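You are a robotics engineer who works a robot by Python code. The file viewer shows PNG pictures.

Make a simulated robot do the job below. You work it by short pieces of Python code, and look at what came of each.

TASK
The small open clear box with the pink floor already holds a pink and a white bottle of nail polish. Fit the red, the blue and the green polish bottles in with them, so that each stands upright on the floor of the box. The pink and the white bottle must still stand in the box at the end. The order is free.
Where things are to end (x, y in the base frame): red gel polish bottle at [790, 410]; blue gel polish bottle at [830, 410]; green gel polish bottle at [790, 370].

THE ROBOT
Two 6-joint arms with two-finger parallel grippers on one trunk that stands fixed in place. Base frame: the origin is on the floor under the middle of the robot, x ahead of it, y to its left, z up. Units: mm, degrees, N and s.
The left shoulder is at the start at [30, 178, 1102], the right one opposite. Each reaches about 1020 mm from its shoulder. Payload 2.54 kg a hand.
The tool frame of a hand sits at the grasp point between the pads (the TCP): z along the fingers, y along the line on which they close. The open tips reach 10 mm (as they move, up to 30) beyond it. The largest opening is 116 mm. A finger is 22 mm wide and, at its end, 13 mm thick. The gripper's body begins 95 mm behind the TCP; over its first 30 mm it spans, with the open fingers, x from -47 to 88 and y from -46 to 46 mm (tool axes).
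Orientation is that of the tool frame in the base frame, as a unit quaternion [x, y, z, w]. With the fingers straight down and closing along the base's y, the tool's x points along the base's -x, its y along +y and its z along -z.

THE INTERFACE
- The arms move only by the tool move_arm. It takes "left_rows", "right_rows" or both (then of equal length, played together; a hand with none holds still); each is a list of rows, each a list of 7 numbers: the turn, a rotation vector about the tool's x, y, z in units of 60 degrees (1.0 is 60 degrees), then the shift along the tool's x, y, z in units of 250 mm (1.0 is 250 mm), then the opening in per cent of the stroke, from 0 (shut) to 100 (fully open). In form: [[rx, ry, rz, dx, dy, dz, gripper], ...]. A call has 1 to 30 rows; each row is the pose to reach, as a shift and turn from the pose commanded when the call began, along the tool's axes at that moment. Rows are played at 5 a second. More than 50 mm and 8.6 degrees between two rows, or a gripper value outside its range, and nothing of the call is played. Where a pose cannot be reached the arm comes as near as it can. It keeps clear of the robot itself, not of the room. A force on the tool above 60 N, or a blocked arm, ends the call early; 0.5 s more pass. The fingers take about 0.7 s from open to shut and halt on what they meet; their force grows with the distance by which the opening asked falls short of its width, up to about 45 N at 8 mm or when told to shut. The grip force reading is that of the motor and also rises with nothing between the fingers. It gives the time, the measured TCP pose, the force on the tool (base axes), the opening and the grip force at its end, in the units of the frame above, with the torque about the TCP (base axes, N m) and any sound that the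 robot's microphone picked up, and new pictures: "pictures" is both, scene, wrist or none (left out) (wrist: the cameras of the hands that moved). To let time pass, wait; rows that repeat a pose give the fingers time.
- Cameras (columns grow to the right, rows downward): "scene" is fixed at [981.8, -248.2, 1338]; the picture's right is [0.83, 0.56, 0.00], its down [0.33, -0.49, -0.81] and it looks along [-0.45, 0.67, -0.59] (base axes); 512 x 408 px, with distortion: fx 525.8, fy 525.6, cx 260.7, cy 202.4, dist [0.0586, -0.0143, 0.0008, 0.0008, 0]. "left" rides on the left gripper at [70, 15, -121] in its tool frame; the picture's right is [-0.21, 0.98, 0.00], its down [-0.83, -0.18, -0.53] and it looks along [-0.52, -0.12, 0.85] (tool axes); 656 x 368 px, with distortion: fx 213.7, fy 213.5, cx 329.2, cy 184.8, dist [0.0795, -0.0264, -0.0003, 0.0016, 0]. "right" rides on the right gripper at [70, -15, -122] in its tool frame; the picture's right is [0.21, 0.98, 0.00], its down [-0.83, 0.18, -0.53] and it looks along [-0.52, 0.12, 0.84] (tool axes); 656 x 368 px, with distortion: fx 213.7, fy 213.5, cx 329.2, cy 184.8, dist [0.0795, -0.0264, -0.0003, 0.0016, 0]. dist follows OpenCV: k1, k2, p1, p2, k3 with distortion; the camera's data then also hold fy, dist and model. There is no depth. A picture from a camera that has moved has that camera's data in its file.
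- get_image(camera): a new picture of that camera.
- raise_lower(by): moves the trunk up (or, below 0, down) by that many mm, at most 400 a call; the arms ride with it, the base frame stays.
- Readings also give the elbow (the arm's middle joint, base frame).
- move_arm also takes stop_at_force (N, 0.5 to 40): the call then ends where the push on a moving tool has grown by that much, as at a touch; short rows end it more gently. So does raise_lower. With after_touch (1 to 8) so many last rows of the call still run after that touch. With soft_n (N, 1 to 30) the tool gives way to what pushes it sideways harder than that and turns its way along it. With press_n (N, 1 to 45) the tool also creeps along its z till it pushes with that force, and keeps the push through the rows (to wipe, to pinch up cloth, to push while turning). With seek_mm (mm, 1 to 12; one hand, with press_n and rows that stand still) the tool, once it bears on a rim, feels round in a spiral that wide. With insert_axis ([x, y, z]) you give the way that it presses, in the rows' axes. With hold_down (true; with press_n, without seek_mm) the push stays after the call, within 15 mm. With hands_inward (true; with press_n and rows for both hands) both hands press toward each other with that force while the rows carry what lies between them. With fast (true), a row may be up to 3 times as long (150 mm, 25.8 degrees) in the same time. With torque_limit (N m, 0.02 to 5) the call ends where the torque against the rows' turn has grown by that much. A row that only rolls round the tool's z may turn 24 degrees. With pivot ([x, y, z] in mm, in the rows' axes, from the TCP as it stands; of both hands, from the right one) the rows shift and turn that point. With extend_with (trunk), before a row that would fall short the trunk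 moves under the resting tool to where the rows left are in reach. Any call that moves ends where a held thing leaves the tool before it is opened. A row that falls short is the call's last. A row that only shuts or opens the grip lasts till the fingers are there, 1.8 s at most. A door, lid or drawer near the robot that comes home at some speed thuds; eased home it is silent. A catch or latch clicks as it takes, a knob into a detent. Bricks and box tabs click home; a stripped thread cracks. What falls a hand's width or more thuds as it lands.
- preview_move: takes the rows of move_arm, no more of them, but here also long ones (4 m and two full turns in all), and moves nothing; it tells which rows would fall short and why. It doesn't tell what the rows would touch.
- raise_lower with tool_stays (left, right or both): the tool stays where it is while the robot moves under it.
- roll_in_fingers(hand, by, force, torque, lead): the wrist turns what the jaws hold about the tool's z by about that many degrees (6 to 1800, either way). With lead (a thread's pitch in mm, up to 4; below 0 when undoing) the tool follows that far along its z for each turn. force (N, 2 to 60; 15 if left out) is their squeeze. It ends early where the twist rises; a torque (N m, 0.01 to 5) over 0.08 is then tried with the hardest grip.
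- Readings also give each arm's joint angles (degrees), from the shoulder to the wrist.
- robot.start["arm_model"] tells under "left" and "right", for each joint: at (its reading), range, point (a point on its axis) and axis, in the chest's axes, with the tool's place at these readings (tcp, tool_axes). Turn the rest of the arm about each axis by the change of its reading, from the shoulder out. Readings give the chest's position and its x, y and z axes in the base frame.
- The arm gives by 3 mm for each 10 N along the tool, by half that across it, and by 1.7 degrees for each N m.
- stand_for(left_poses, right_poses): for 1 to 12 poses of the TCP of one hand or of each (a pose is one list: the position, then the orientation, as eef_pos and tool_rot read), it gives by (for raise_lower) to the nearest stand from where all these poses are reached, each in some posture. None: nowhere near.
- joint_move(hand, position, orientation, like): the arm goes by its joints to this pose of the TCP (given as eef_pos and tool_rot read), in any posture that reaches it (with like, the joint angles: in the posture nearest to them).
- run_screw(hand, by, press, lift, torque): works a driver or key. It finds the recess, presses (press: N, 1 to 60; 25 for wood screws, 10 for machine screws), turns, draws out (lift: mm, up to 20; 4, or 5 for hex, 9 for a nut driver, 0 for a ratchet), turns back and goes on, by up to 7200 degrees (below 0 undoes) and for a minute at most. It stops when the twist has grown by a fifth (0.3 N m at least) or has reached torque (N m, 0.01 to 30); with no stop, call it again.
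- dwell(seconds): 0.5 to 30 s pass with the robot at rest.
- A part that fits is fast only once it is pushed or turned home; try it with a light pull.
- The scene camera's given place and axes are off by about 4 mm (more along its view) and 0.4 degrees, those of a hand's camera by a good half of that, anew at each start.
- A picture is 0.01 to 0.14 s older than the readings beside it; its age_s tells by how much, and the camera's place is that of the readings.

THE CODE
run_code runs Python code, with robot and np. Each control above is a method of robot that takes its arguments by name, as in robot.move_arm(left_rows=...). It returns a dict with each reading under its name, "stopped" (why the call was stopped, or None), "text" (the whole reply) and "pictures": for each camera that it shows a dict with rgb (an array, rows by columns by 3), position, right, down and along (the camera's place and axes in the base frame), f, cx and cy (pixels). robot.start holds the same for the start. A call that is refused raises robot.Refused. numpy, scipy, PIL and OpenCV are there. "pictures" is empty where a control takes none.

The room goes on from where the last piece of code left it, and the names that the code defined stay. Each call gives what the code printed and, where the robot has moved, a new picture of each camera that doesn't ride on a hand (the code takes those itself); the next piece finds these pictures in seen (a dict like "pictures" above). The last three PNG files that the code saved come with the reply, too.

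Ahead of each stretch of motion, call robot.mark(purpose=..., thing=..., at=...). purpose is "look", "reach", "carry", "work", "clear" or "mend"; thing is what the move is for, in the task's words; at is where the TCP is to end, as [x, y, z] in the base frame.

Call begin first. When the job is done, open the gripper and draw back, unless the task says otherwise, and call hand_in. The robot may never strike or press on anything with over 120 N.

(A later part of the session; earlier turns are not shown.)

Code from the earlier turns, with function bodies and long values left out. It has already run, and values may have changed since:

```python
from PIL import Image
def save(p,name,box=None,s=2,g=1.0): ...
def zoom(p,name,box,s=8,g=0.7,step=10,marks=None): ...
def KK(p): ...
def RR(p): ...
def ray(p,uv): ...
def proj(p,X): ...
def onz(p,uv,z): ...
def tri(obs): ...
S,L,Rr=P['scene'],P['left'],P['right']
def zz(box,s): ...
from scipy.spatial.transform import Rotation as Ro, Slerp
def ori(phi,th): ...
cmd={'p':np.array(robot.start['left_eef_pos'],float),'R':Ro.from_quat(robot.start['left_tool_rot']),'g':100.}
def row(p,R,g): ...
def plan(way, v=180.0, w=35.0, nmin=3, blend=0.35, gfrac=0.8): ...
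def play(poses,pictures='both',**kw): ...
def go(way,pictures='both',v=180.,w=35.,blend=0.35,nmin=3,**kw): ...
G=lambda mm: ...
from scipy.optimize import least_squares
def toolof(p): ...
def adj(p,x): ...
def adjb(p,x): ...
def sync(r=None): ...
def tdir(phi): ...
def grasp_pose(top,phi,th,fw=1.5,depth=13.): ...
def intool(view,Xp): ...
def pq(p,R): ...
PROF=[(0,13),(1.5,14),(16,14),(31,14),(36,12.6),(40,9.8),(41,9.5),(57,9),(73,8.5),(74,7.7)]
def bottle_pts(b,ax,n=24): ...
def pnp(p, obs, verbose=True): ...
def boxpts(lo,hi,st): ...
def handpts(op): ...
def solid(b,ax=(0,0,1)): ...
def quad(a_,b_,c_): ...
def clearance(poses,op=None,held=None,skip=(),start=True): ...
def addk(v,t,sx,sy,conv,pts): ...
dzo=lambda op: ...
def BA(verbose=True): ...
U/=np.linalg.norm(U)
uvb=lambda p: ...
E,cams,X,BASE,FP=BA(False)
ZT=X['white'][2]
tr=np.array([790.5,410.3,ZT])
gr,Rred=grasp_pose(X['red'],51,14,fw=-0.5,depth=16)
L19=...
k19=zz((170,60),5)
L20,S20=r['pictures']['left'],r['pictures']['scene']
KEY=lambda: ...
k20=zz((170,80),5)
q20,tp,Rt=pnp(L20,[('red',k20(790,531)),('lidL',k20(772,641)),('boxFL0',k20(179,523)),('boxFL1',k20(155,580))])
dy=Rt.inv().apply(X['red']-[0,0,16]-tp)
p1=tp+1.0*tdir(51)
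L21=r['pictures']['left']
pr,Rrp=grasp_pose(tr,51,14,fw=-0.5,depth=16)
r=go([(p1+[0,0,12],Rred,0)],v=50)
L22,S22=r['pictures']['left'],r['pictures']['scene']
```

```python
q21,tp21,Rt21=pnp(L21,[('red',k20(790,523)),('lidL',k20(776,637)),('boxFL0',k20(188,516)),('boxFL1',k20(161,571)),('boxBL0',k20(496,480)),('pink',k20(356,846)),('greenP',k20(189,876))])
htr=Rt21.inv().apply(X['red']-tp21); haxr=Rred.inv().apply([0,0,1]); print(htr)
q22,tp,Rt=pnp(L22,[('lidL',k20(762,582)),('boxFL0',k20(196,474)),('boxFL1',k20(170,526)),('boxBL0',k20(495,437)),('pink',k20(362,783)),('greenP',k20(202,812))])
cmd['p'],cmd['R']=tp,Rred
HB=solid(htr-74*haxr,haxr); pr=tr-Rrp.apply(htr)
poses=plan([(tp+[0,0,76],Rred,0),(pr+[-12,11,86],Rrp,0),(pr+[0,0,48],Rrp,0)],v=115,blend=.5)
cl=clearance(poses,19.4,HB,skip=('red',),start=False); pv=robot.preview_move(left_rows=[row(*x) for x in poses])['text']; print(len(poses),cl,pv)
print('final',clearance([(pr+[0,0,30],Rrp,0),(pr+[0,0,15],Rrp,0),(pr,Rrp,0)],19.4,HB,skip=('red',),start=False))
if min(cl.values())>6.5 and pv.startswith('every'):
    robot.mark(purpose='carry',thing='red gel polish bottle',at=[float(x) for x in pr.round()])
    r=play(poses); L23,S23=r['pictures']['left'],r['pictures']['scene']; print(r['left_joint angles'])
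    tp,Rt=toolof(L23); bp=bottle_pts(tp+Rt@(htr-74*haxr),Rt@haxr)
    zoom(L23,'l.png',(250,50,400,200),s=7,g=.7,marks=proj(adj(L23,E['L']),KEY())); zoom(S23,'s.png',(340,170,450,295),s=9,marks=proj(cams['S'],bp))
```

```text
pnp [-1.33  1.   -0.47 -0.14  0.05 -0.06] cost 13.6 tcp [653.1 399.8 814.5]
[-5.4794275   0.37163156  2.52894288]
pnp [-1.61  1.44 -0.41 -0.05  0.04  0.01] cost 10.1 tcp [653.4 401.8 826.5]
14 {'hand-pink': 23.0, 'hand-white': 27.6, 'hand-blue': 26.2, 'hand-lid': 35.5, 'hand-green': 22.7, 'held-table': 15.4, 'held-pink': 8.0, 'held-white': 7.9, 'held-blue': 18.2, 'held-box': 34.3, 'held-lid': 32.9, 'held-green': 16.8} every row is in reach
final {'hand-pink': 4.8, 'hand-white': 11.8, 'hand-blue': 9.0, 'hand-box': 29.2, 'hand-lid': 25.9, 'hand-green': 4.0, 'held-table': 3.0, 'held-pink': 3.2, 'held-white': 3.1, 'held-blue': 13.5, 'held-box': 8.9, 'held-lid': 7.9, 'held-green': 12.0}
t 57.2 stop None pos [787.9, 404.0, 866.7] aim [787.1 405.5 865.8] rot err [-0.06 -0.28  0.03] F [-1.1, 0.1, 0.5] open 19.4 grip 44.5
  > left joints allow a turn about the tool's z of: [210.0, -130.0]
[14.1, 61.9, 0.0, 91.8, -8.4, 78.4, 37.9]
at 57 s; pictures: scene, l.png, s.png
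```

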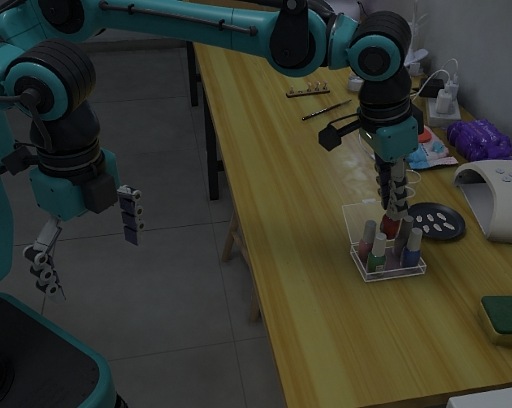

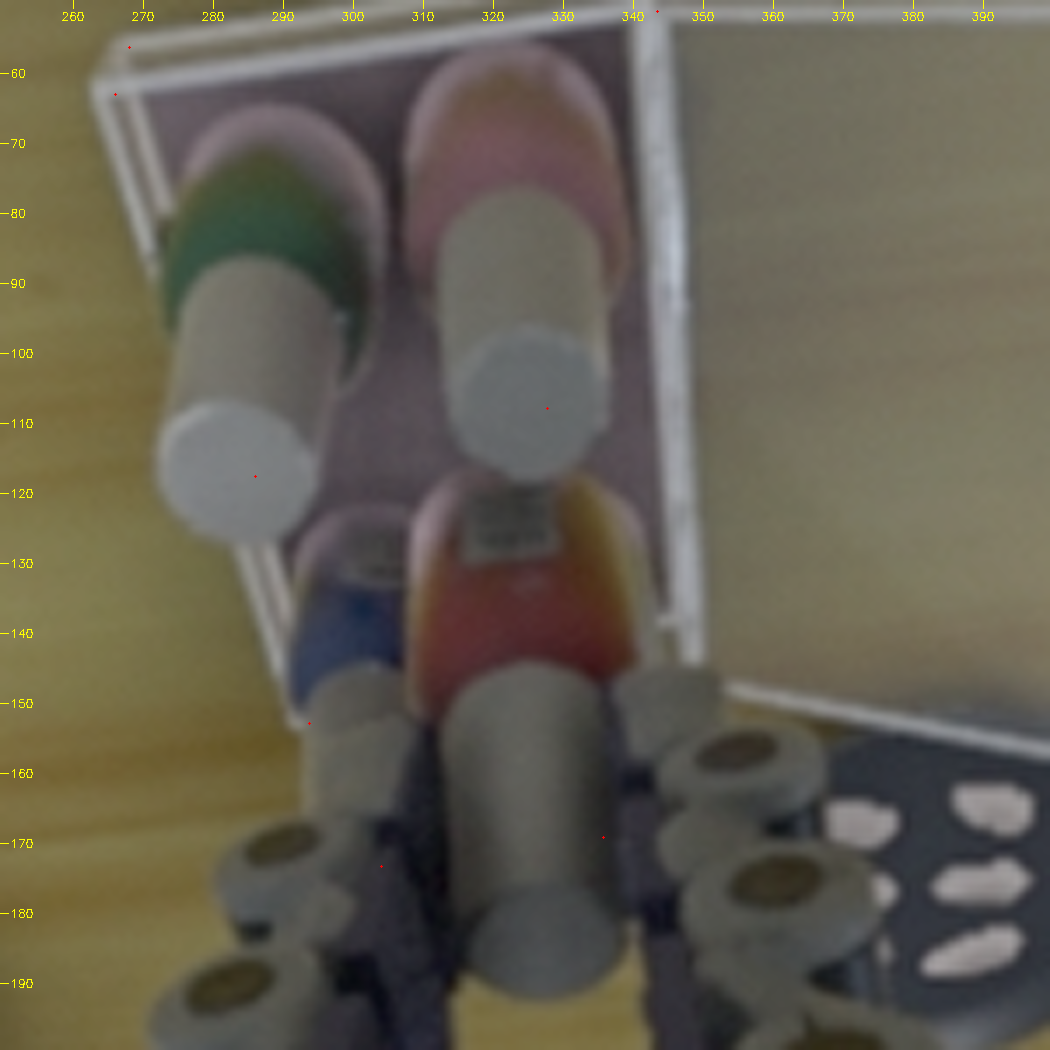

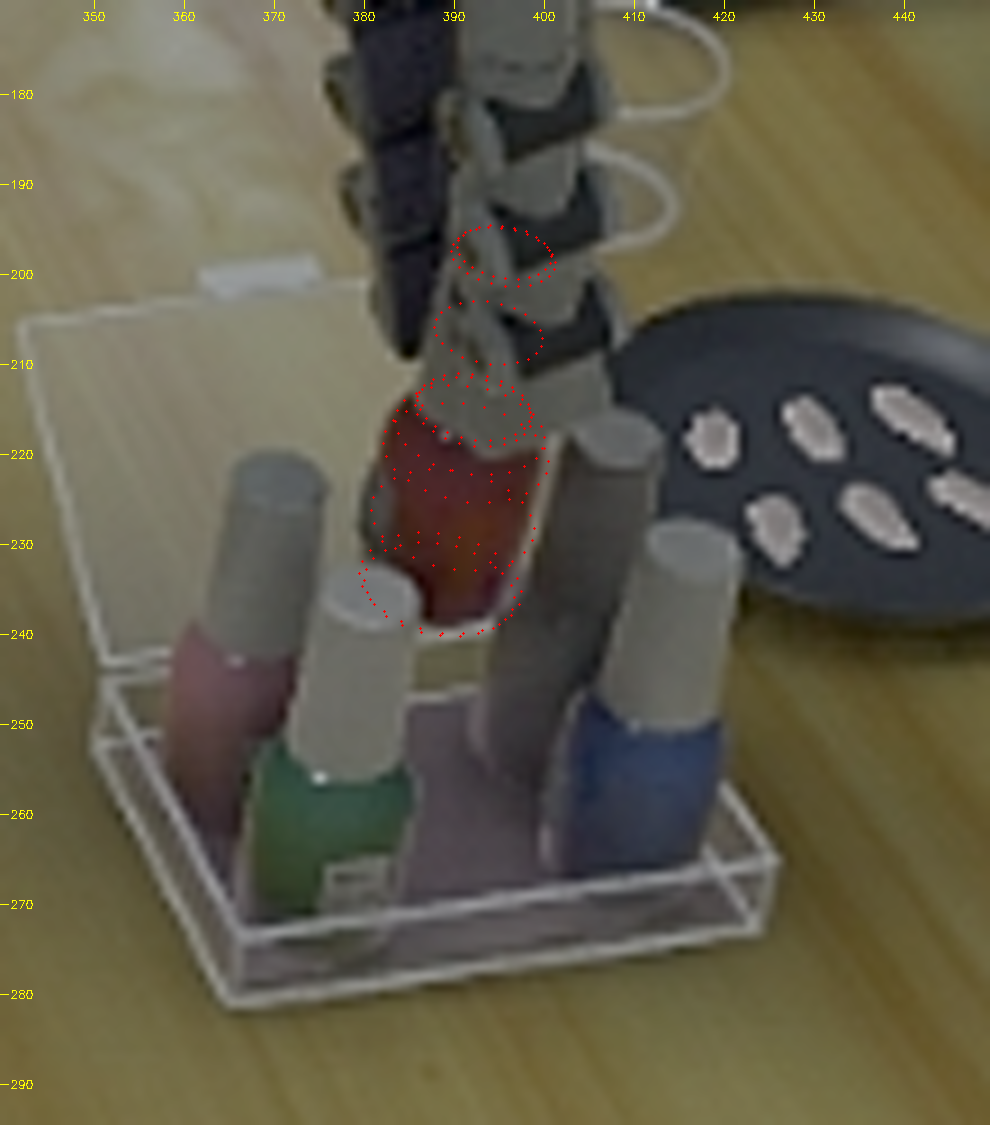

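```python
k23=zz((250,50),7)
def pnp2(p,obs,sp=1.6,sr=.2):
    def res(x):
        q=adj(adjb(p,x),E['L'])
        return np.r_[np.concatenate([(proj(q,X[k])[0]-uv)/0.4 for k,uv in obs]),x/[sp,sp,sp,sr,sr,sr]]
    s=least_squares(res,np.zeros(6)); b_=adjb(p,s.x); tp,Rt=toolof(b_); print('pnp',s.x.round(2),'cost',round(s.cost,1),'tcp',tp.round(1))
    return adj(b_,E['L']),tp,Ro.from_matrix(Rt)
q23,tp,Rt=pnp2(L23,[('pink',k23(530,403)),('greenP',k23(237,472)),('boxFL1',k23(99,89)),('boxFL0',k23(115,47)),('boxFR1',k23(296,722))])
for dz in (0,40,74): print(uvb(tp+Rt.apply(htr-dz*haxr)))
print({k:uvb(X[k]) for k in('pink','white','greenP','blueP')})
def outline(cam,b,ax):
    o=[]; n=np.cross(ax,b-cam['position']); n/=np.linalg.norm(n)
    for h_ in np.arange(1.5,74,4): 
        r_=np.interp(h_,*zip(*PROF)); o+=[b+h_*np.array(ax)+r_*n,b+h_*np.array(ax)-r_*n]
    return proj(cam,o)
mk=np.r_[outline(cams['S'],tp+Rt.apply(htr-74*haxr),Rt.apply(haxr)),outline(cams['S'],X['white']-[0,0,74],[0,0,1]),outline(cams['S'],X['pink']-[0,0,74],[0,0,1]),outline(cams['S'],X['blueP']-[0,0,74],[0,0,1])]
zoom(S23,'s.png',(350,200,430,275),s=14,g=.55,marks=mk)
zoom(L23,'l.png',(250,50,400,200),s=7,g=.7,marks=np.r_[proj(q23,bottle_pts(tp+Rt.apply(htr-74*haxr),Rt.apply(haxr))),proj(q23,bottle_pts(X['pink']-[0,0,74],[0,0,1]))])
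```

```text
pnp [-0.77  1.69  0.2  -0.01  0.12  0.02] cost 1.8 tcp [787.7 405.6 867.4]
[ 4.000e-01 -1.150e+01  8.663e+02]
[ 4.000e-01 -1.130e+01  8.263e+02]
[ 4.000e-01 -1.120e+01  7.923e+02]
{'pink': array([-31.1, -15.4, 816.8]), 'white': array([ 30.8, -15.5, 816.7]), 'greenP': array([-27.8,  17.1, 816.7]), 'blueP': array([ 31. ,  15.5, 816.7])}
at 57 s; pictures: s.png, l.png
```

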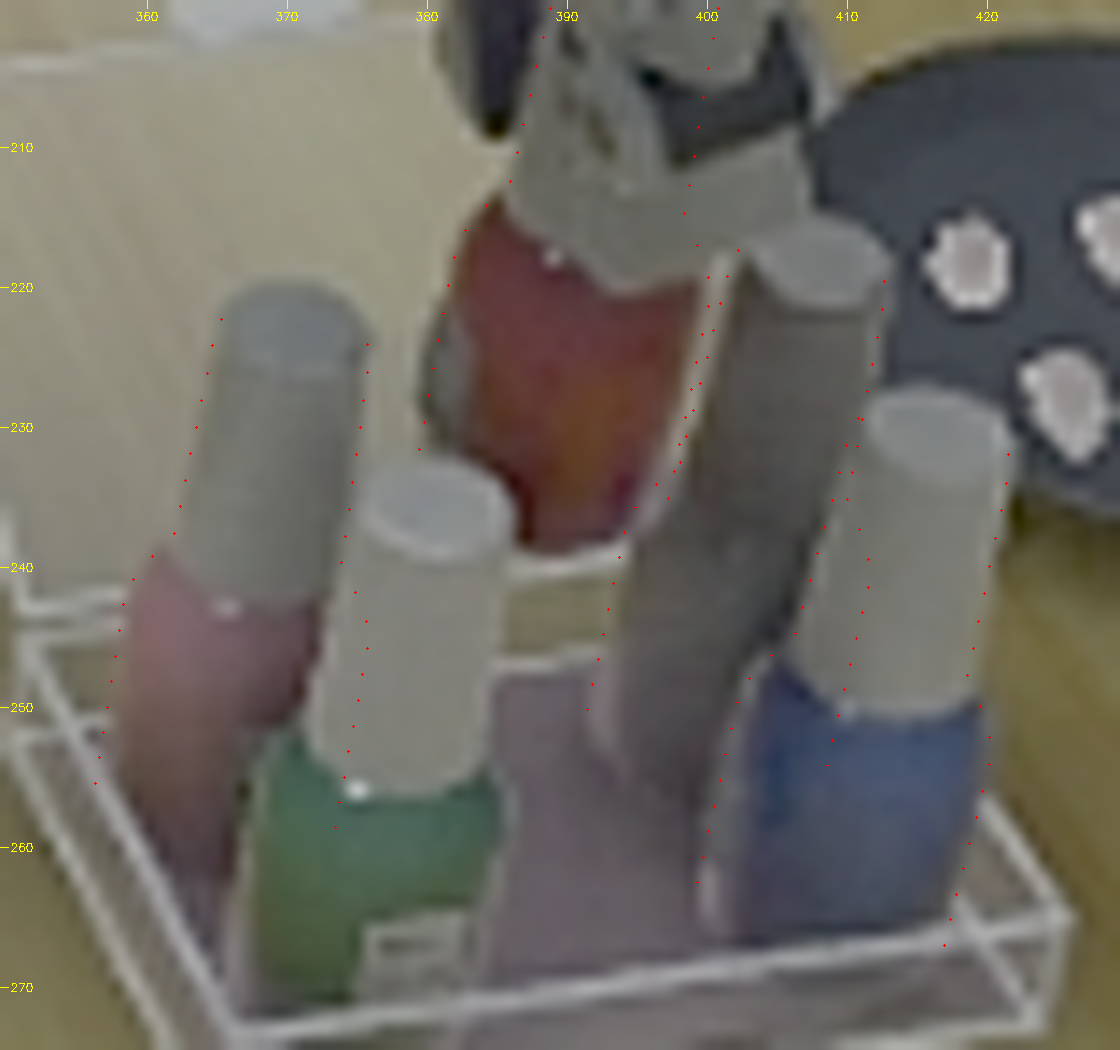

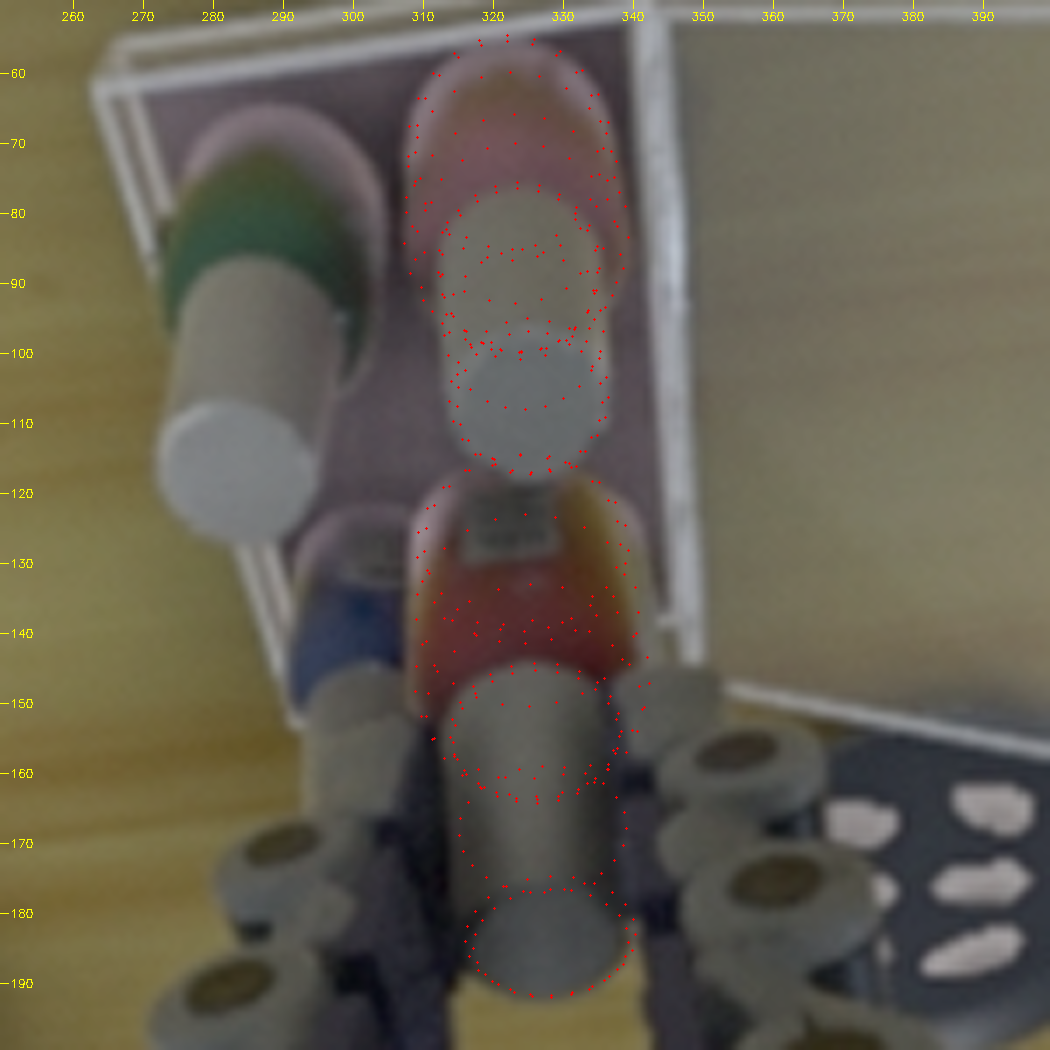

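```python
cmd['p'],cmd['R']=tp,Rrp
xy=tp[:2]-0.3*U[:2]
r=go([(np.r_[xy,pr[2]+27],Rrp,0)],v=40)
L24,S24=r['pictures']['left'],r['pictures']['scene']
mk=outline(cams['S'],tr+[0,0,27-74],[0,0,1])
zoom(L24,'l.png',(250,50,400,200),s=7,g=.7,marks=proj(adj(L24,E['L']),KEY())); zoom(S24,'s.png',(350,200,430,275),s=14,g=.55,marks=mk)
```

```text
t 58.8 stop None pos [787.8, 404.6, 844.5] aim [787.5 405.4 844.8] rot err [-0.06 -0.28  0.03] F [-0.5, -0.6, 0.3] open 19.4 grip 44.9
  > left joints allow a turn about the tool's z of: [210.0, -130.0]
at 59 s; pictures: scene, l.png, s.png
```

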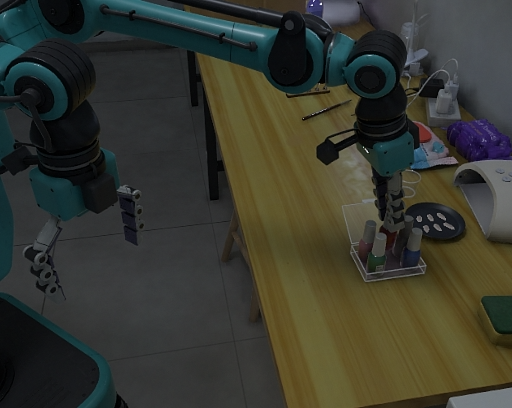

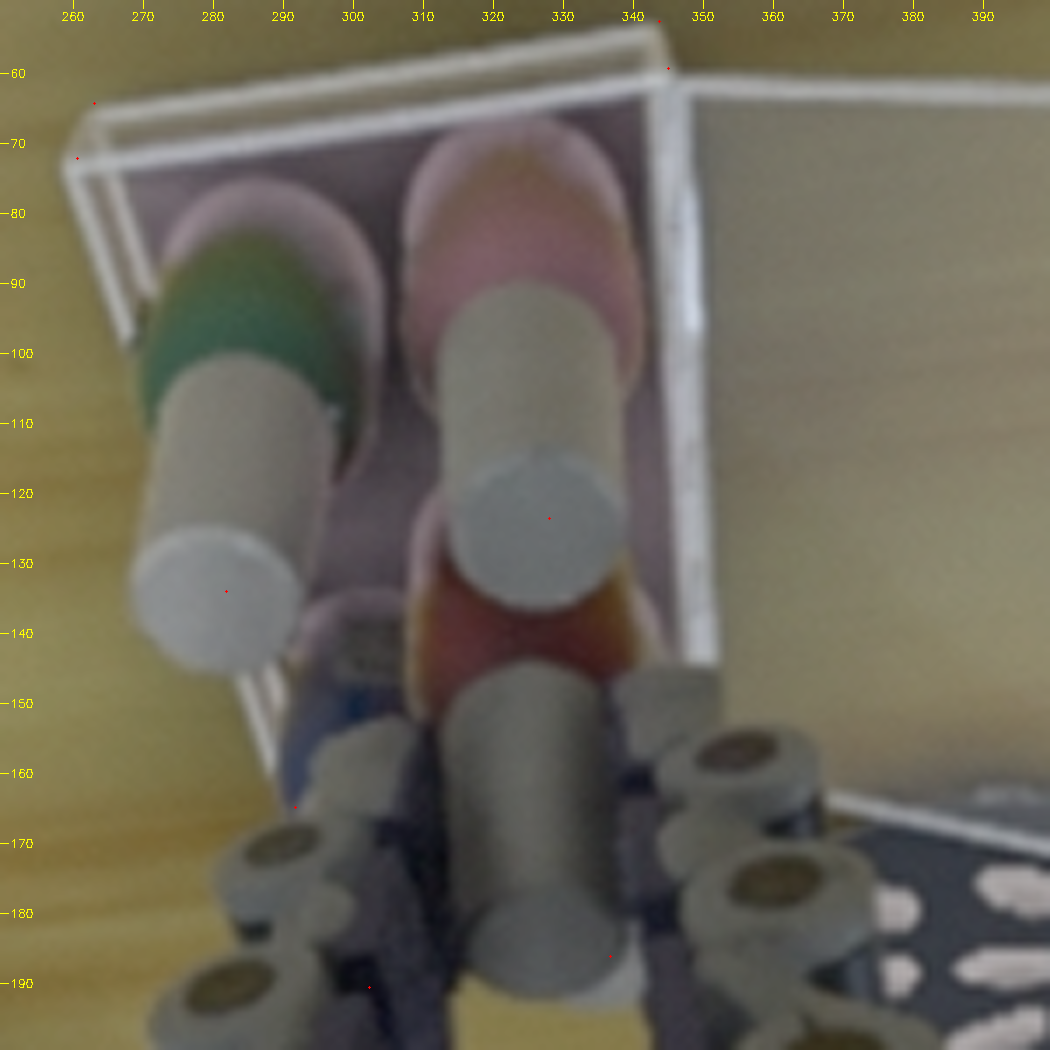

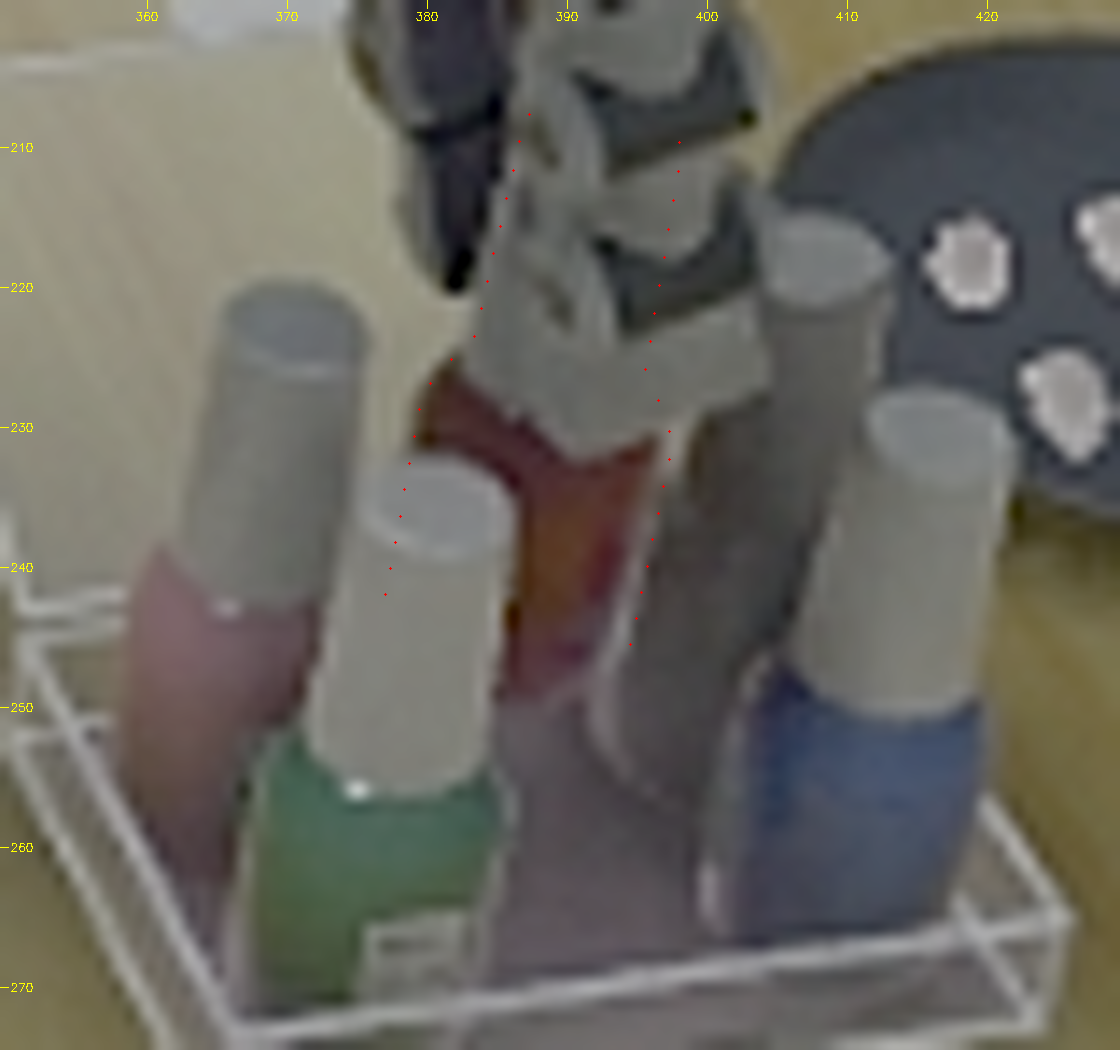

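```python
q24,tp,Rt=pnp2(L24,[('pink',k23(537,531)),('greenP',k23(216,600)),('boxFL1',k23(70,168)),('boxFL0',k23(89,117)),('boxBL0',k23(654,33)),('boxBL1',k23(662,83))])
m=uvb(tp+Rt.apply(htr)); print(m)
if -1.5<m[0]<1.7:
    xy=cmd['p'][:2]+(0.3-m[0])*0.7*U[:2]; z0=cmd['p'][2]-(m[2]-ZT)
    r=play([(np.r_[xy,z0+dz],Rrp,0) for dz in (24,19.5,15,10.5,6.5,3.5,1.5,0.3,-0.8,-2)],stop_at_force=2.5)
    L25,S25=r['pictures']['left'],r['pictures']['scene']
    zoom(L25,'l.png',(245,50,395,200),s=7,g=.7); zoom(S25,'s.png',(350,200,430,275),s=14,g=.55,marks=outline(cams['S'],tr-[0,0,74],[0,0,1]))
```

```text
pnp [-1.46  0.23 -0.52 -0.17 -0.02  0.06] cost 2.5 tcp [786.9 405.  843.6]
[-5.000e-01 -1.160e+01  8.425e+02]
t 61.1 stop None pos [787.6, 404.6, 817.5] aim [787.9 405.8 817. ] rot err [-0.12 -0.45  0.17] F [0.7, 0.5, 0.9] open 19.4 grip 45.4
  > left joints allow a turn about the tool's z of: [210.0, -130.0]
at 61 s; pictures: scene, l.png, s.png
```

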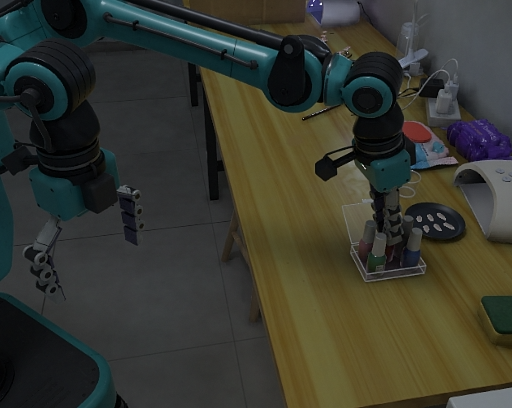

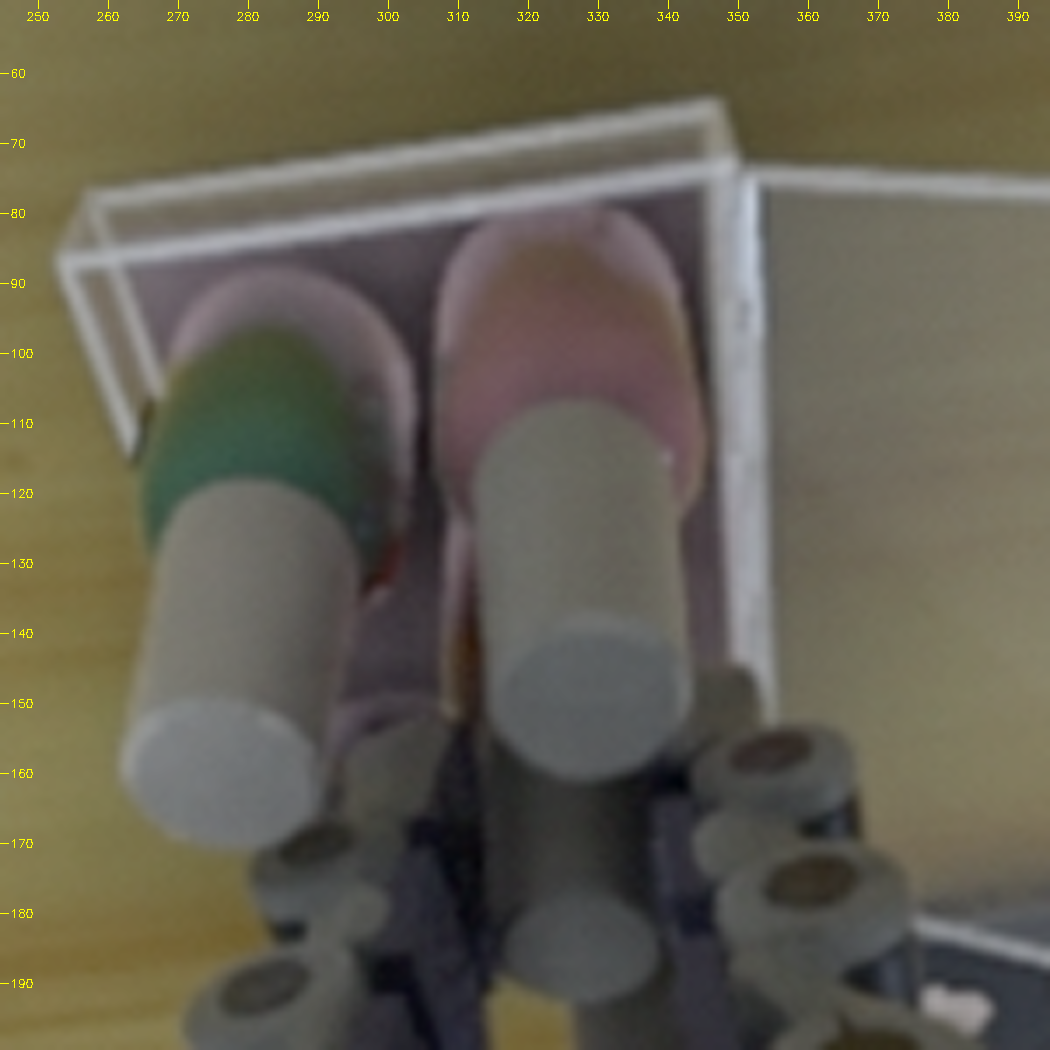

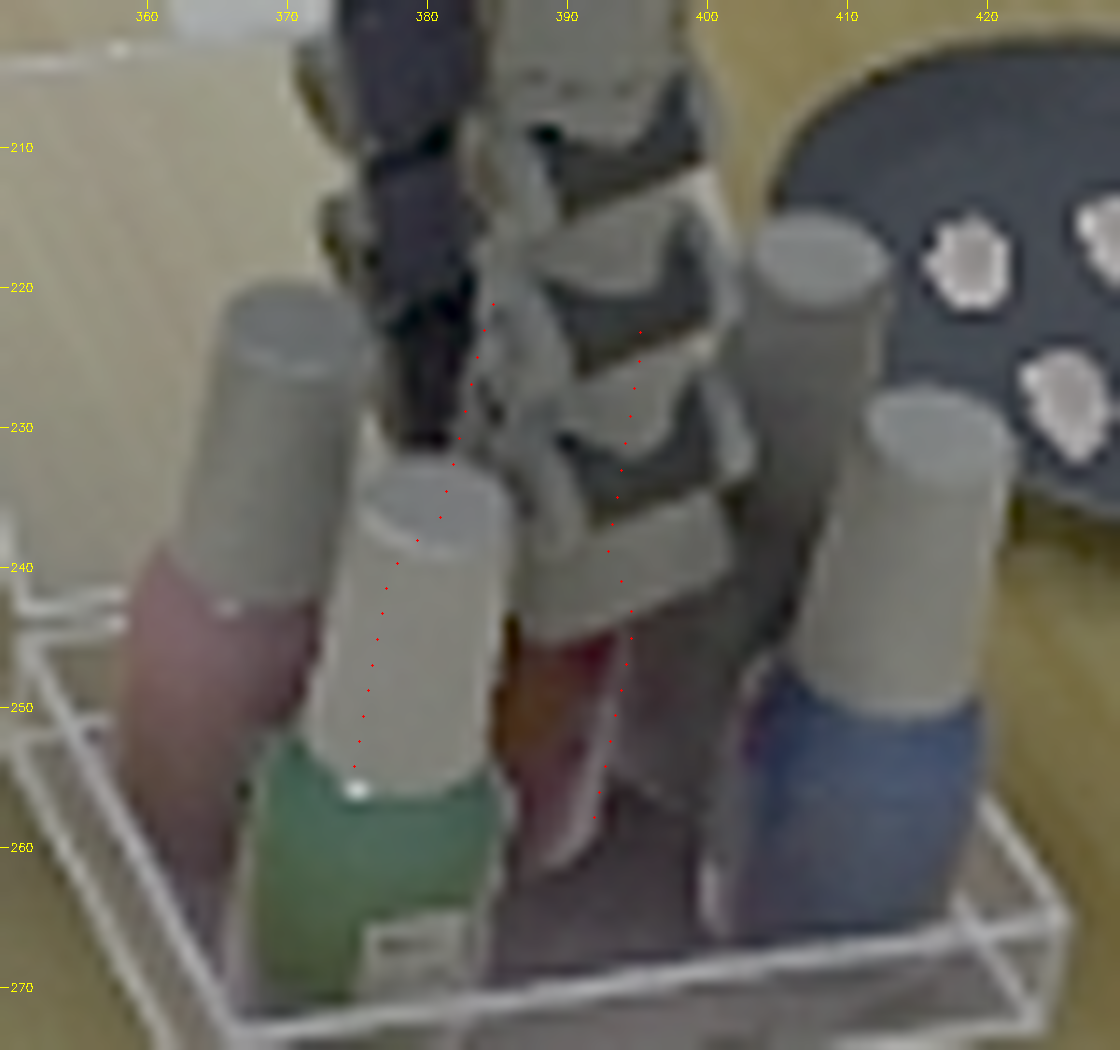

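```python
k25=zz((245,50),7)
q25,tp,Rt=pnp2(L25,[('pink',k25(590,698)),('greenP',k25(220,773)),('boxFL1',k25(63,263)),('boxFL0',k25(89,198)),('boxBL0',k25(714,108)),('boxBL1',k25(724,169))])
m=uvb(tp+Rt.apply(htr)); print(m)
cmd['p'],cmd['R']=tp,Rt
g0=cmd['g']; cmd['g']=G(28)
out=plan([(tp+[0,0,60],Rt,G(28)),(tp+[-95,-35,125],Rt,G(45))],v=110,blend=.35); cmd['g']=g0
poses=[(tp,Rt,G(22)),(tp,Rt,G(28))]+out
cl=clearance(poses[1:],skip=('red',),start=False); pv=robot.preview_move(left_rows=[row(*x) for x in poses])['text']; print(cl,pv)
if m[2]<ZT+1.0 and min(cl.values())>2.5 and pv.startswith('every'):
    robot.mark(purpose='clear',thing='red gel polish bottle',at=[float(x) for x in poses[-1][0].round()])
    r=play(poses); L26,S26=r['pictures']['left'],r['pictures']['scene']
    zoom(L26,'l.png',(230,80,380,200),s=8,g=.7,marks=proj(adj(L26,E['L']),KEY())); zoom(S26,'s.png',(340,190,450,295),s=10)
```

```text
pnp [-1.69  1.71  0.07 -0.13 -0.03  0.04] cost 2.3 tcp [787.4 405.  816.7]
[-3.000e-01 -1.130e+01  8.156e+02]
{'hand-pink': 5.7, 'hand-white': 13.6, 'hand-blue': 7.9, 'hand-box': 27.8, 'hand-lid': 22.9, 'hand-green': 3.7} every row is in reach
t 64.5 stop None pos [695.0, 370.2, 942.2] aim [692.4 370.  941.7] rot err [ 0.09  0.28 -0.1 ] F [1.1, -0.7, -0.1] open 44.1 grip 0.0
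  > left joints allow a turn about the tool's z of: [210.0, -130.0]
at 65 s; pictures: scene, l.png, s.png
```

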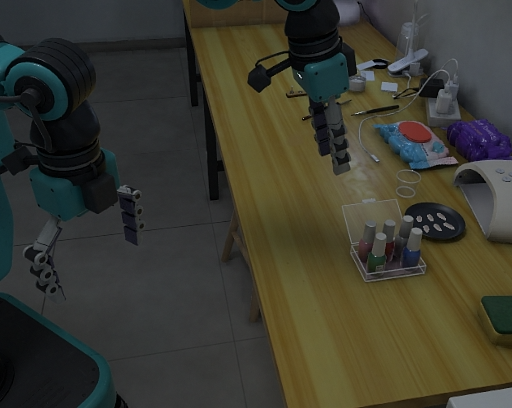

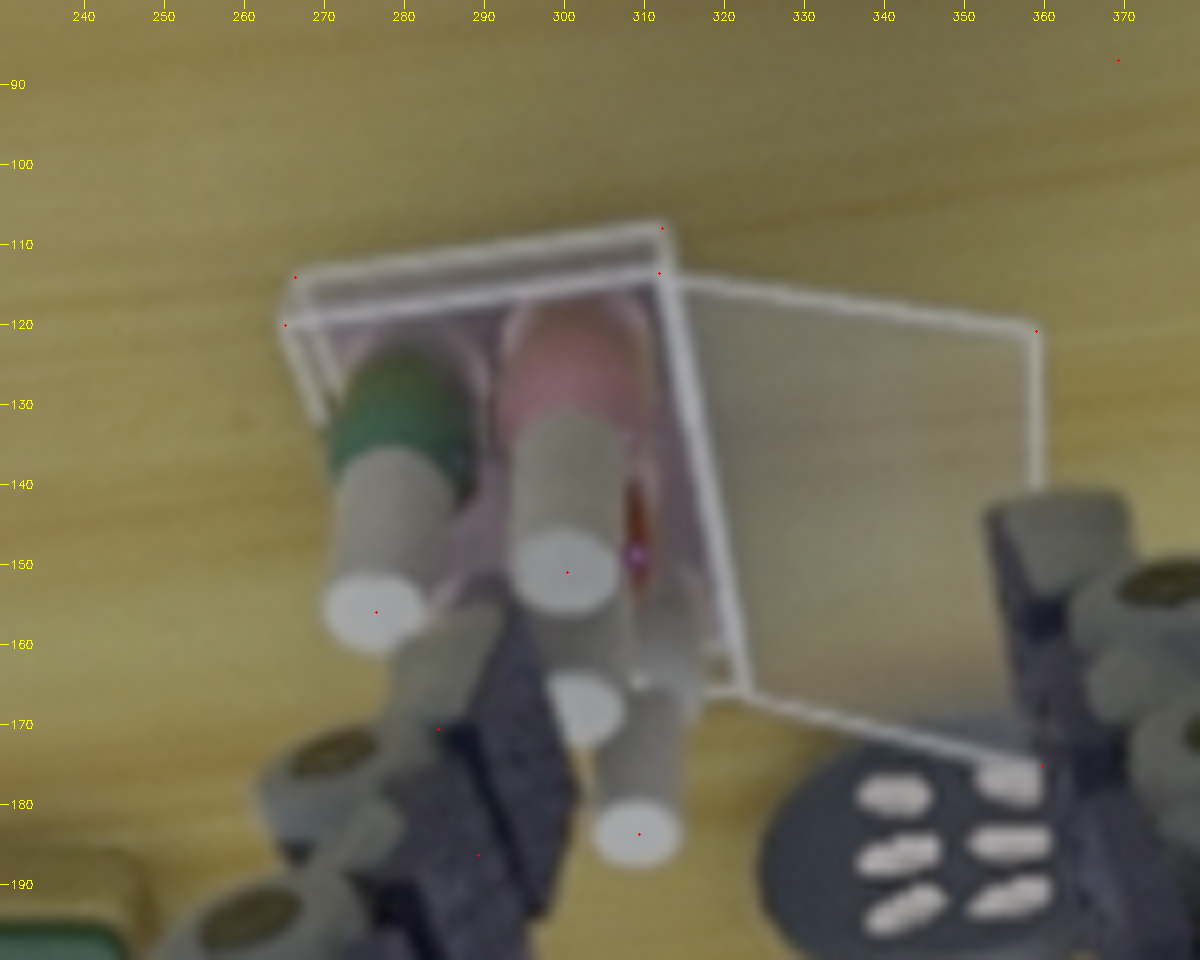

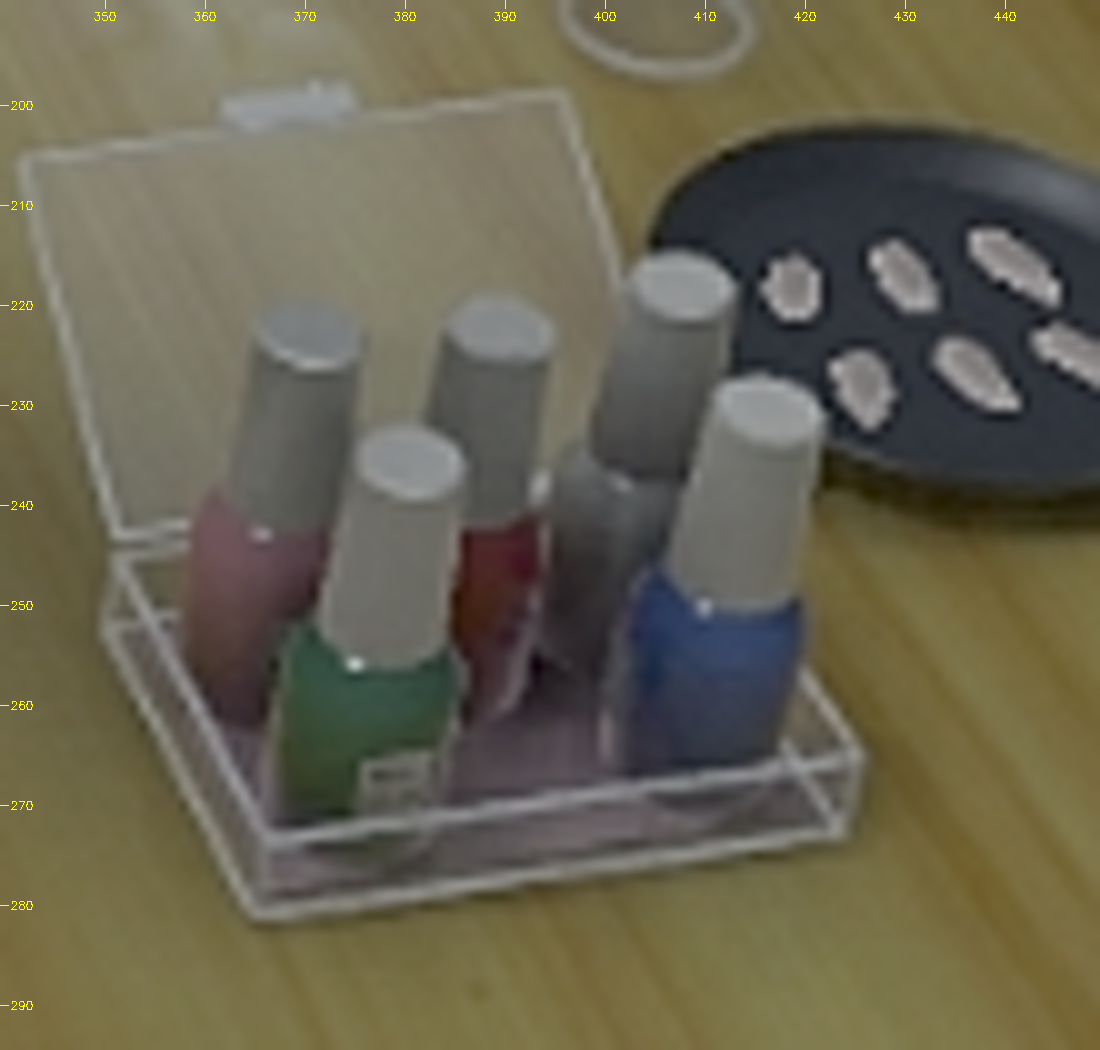

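```python
s26=zz((340,190),10); k26=zz((230,80),8); q26=adj(L26,E['L'])
for k,s_,l_ in [('red',(499,327),(577,708)),('green',(410,462),(374,612)),('pink',(308,335),(566,571)),('white',(682,286),(637,834)),('blue',(768,410),None)]:
    print(k,onz(cams['S'],s26(*s_),ZT).round(1), tri([(cams['S'],s26(*s_)),(q26,k26(*l_))]) if l_ else '')
Image.fromarray(np.concatenate([S['rgb'],S26['rgb']],1)).resize((1536,612)).save('cmp.png')
```

```text
red [790.  409.2 816.7] (array([790. , 408.3, 817. ]), [0.3, 0.3])
green [791.9 370.6 816.7] (array([792. , 370. , 817.1]), [0.2, 0.2])
pink [766.2 390.2 816.7] (array([766.2, 390.3, 816.8]), [0.1, 0.1])
white [809.6 435.5 816.7] (array([809.7, 434.8, 816.9]), [0.2, 0.2])
blue [832.  413.6 816.7]
at 65 s; pictures: cmp.png
```

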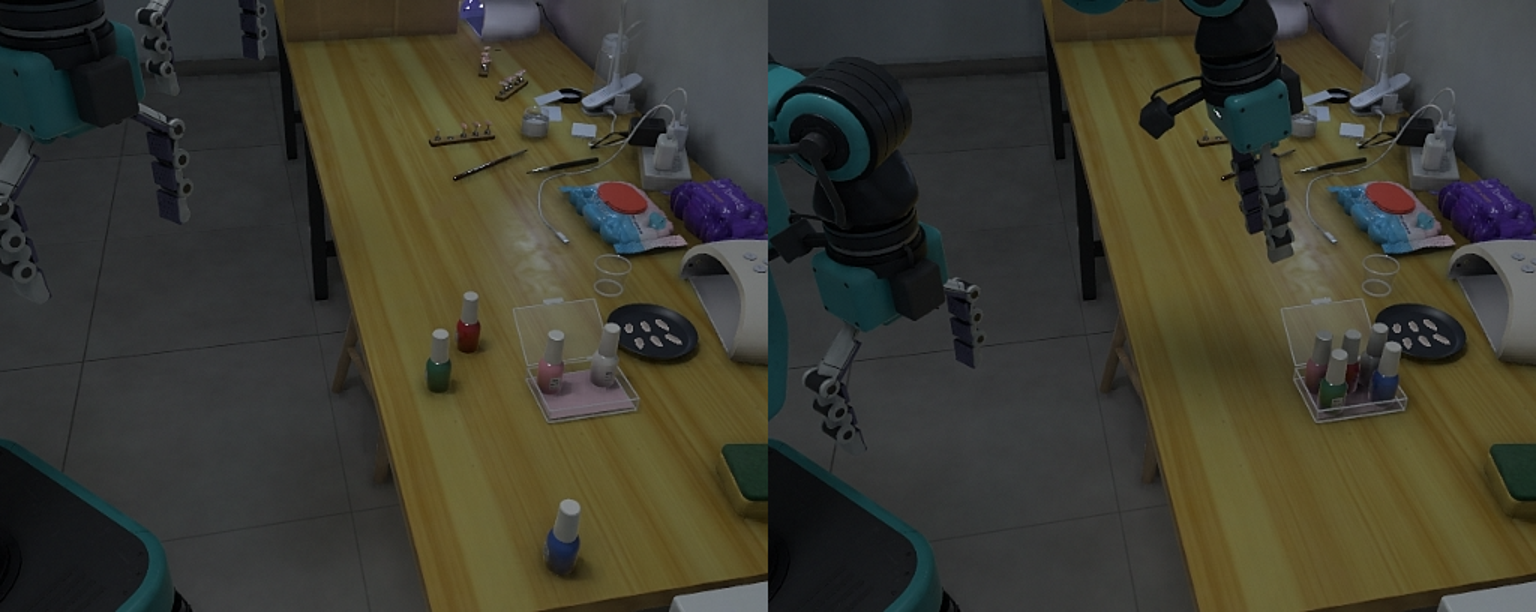

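Request:
hand_in()

```text
Handed in.
```

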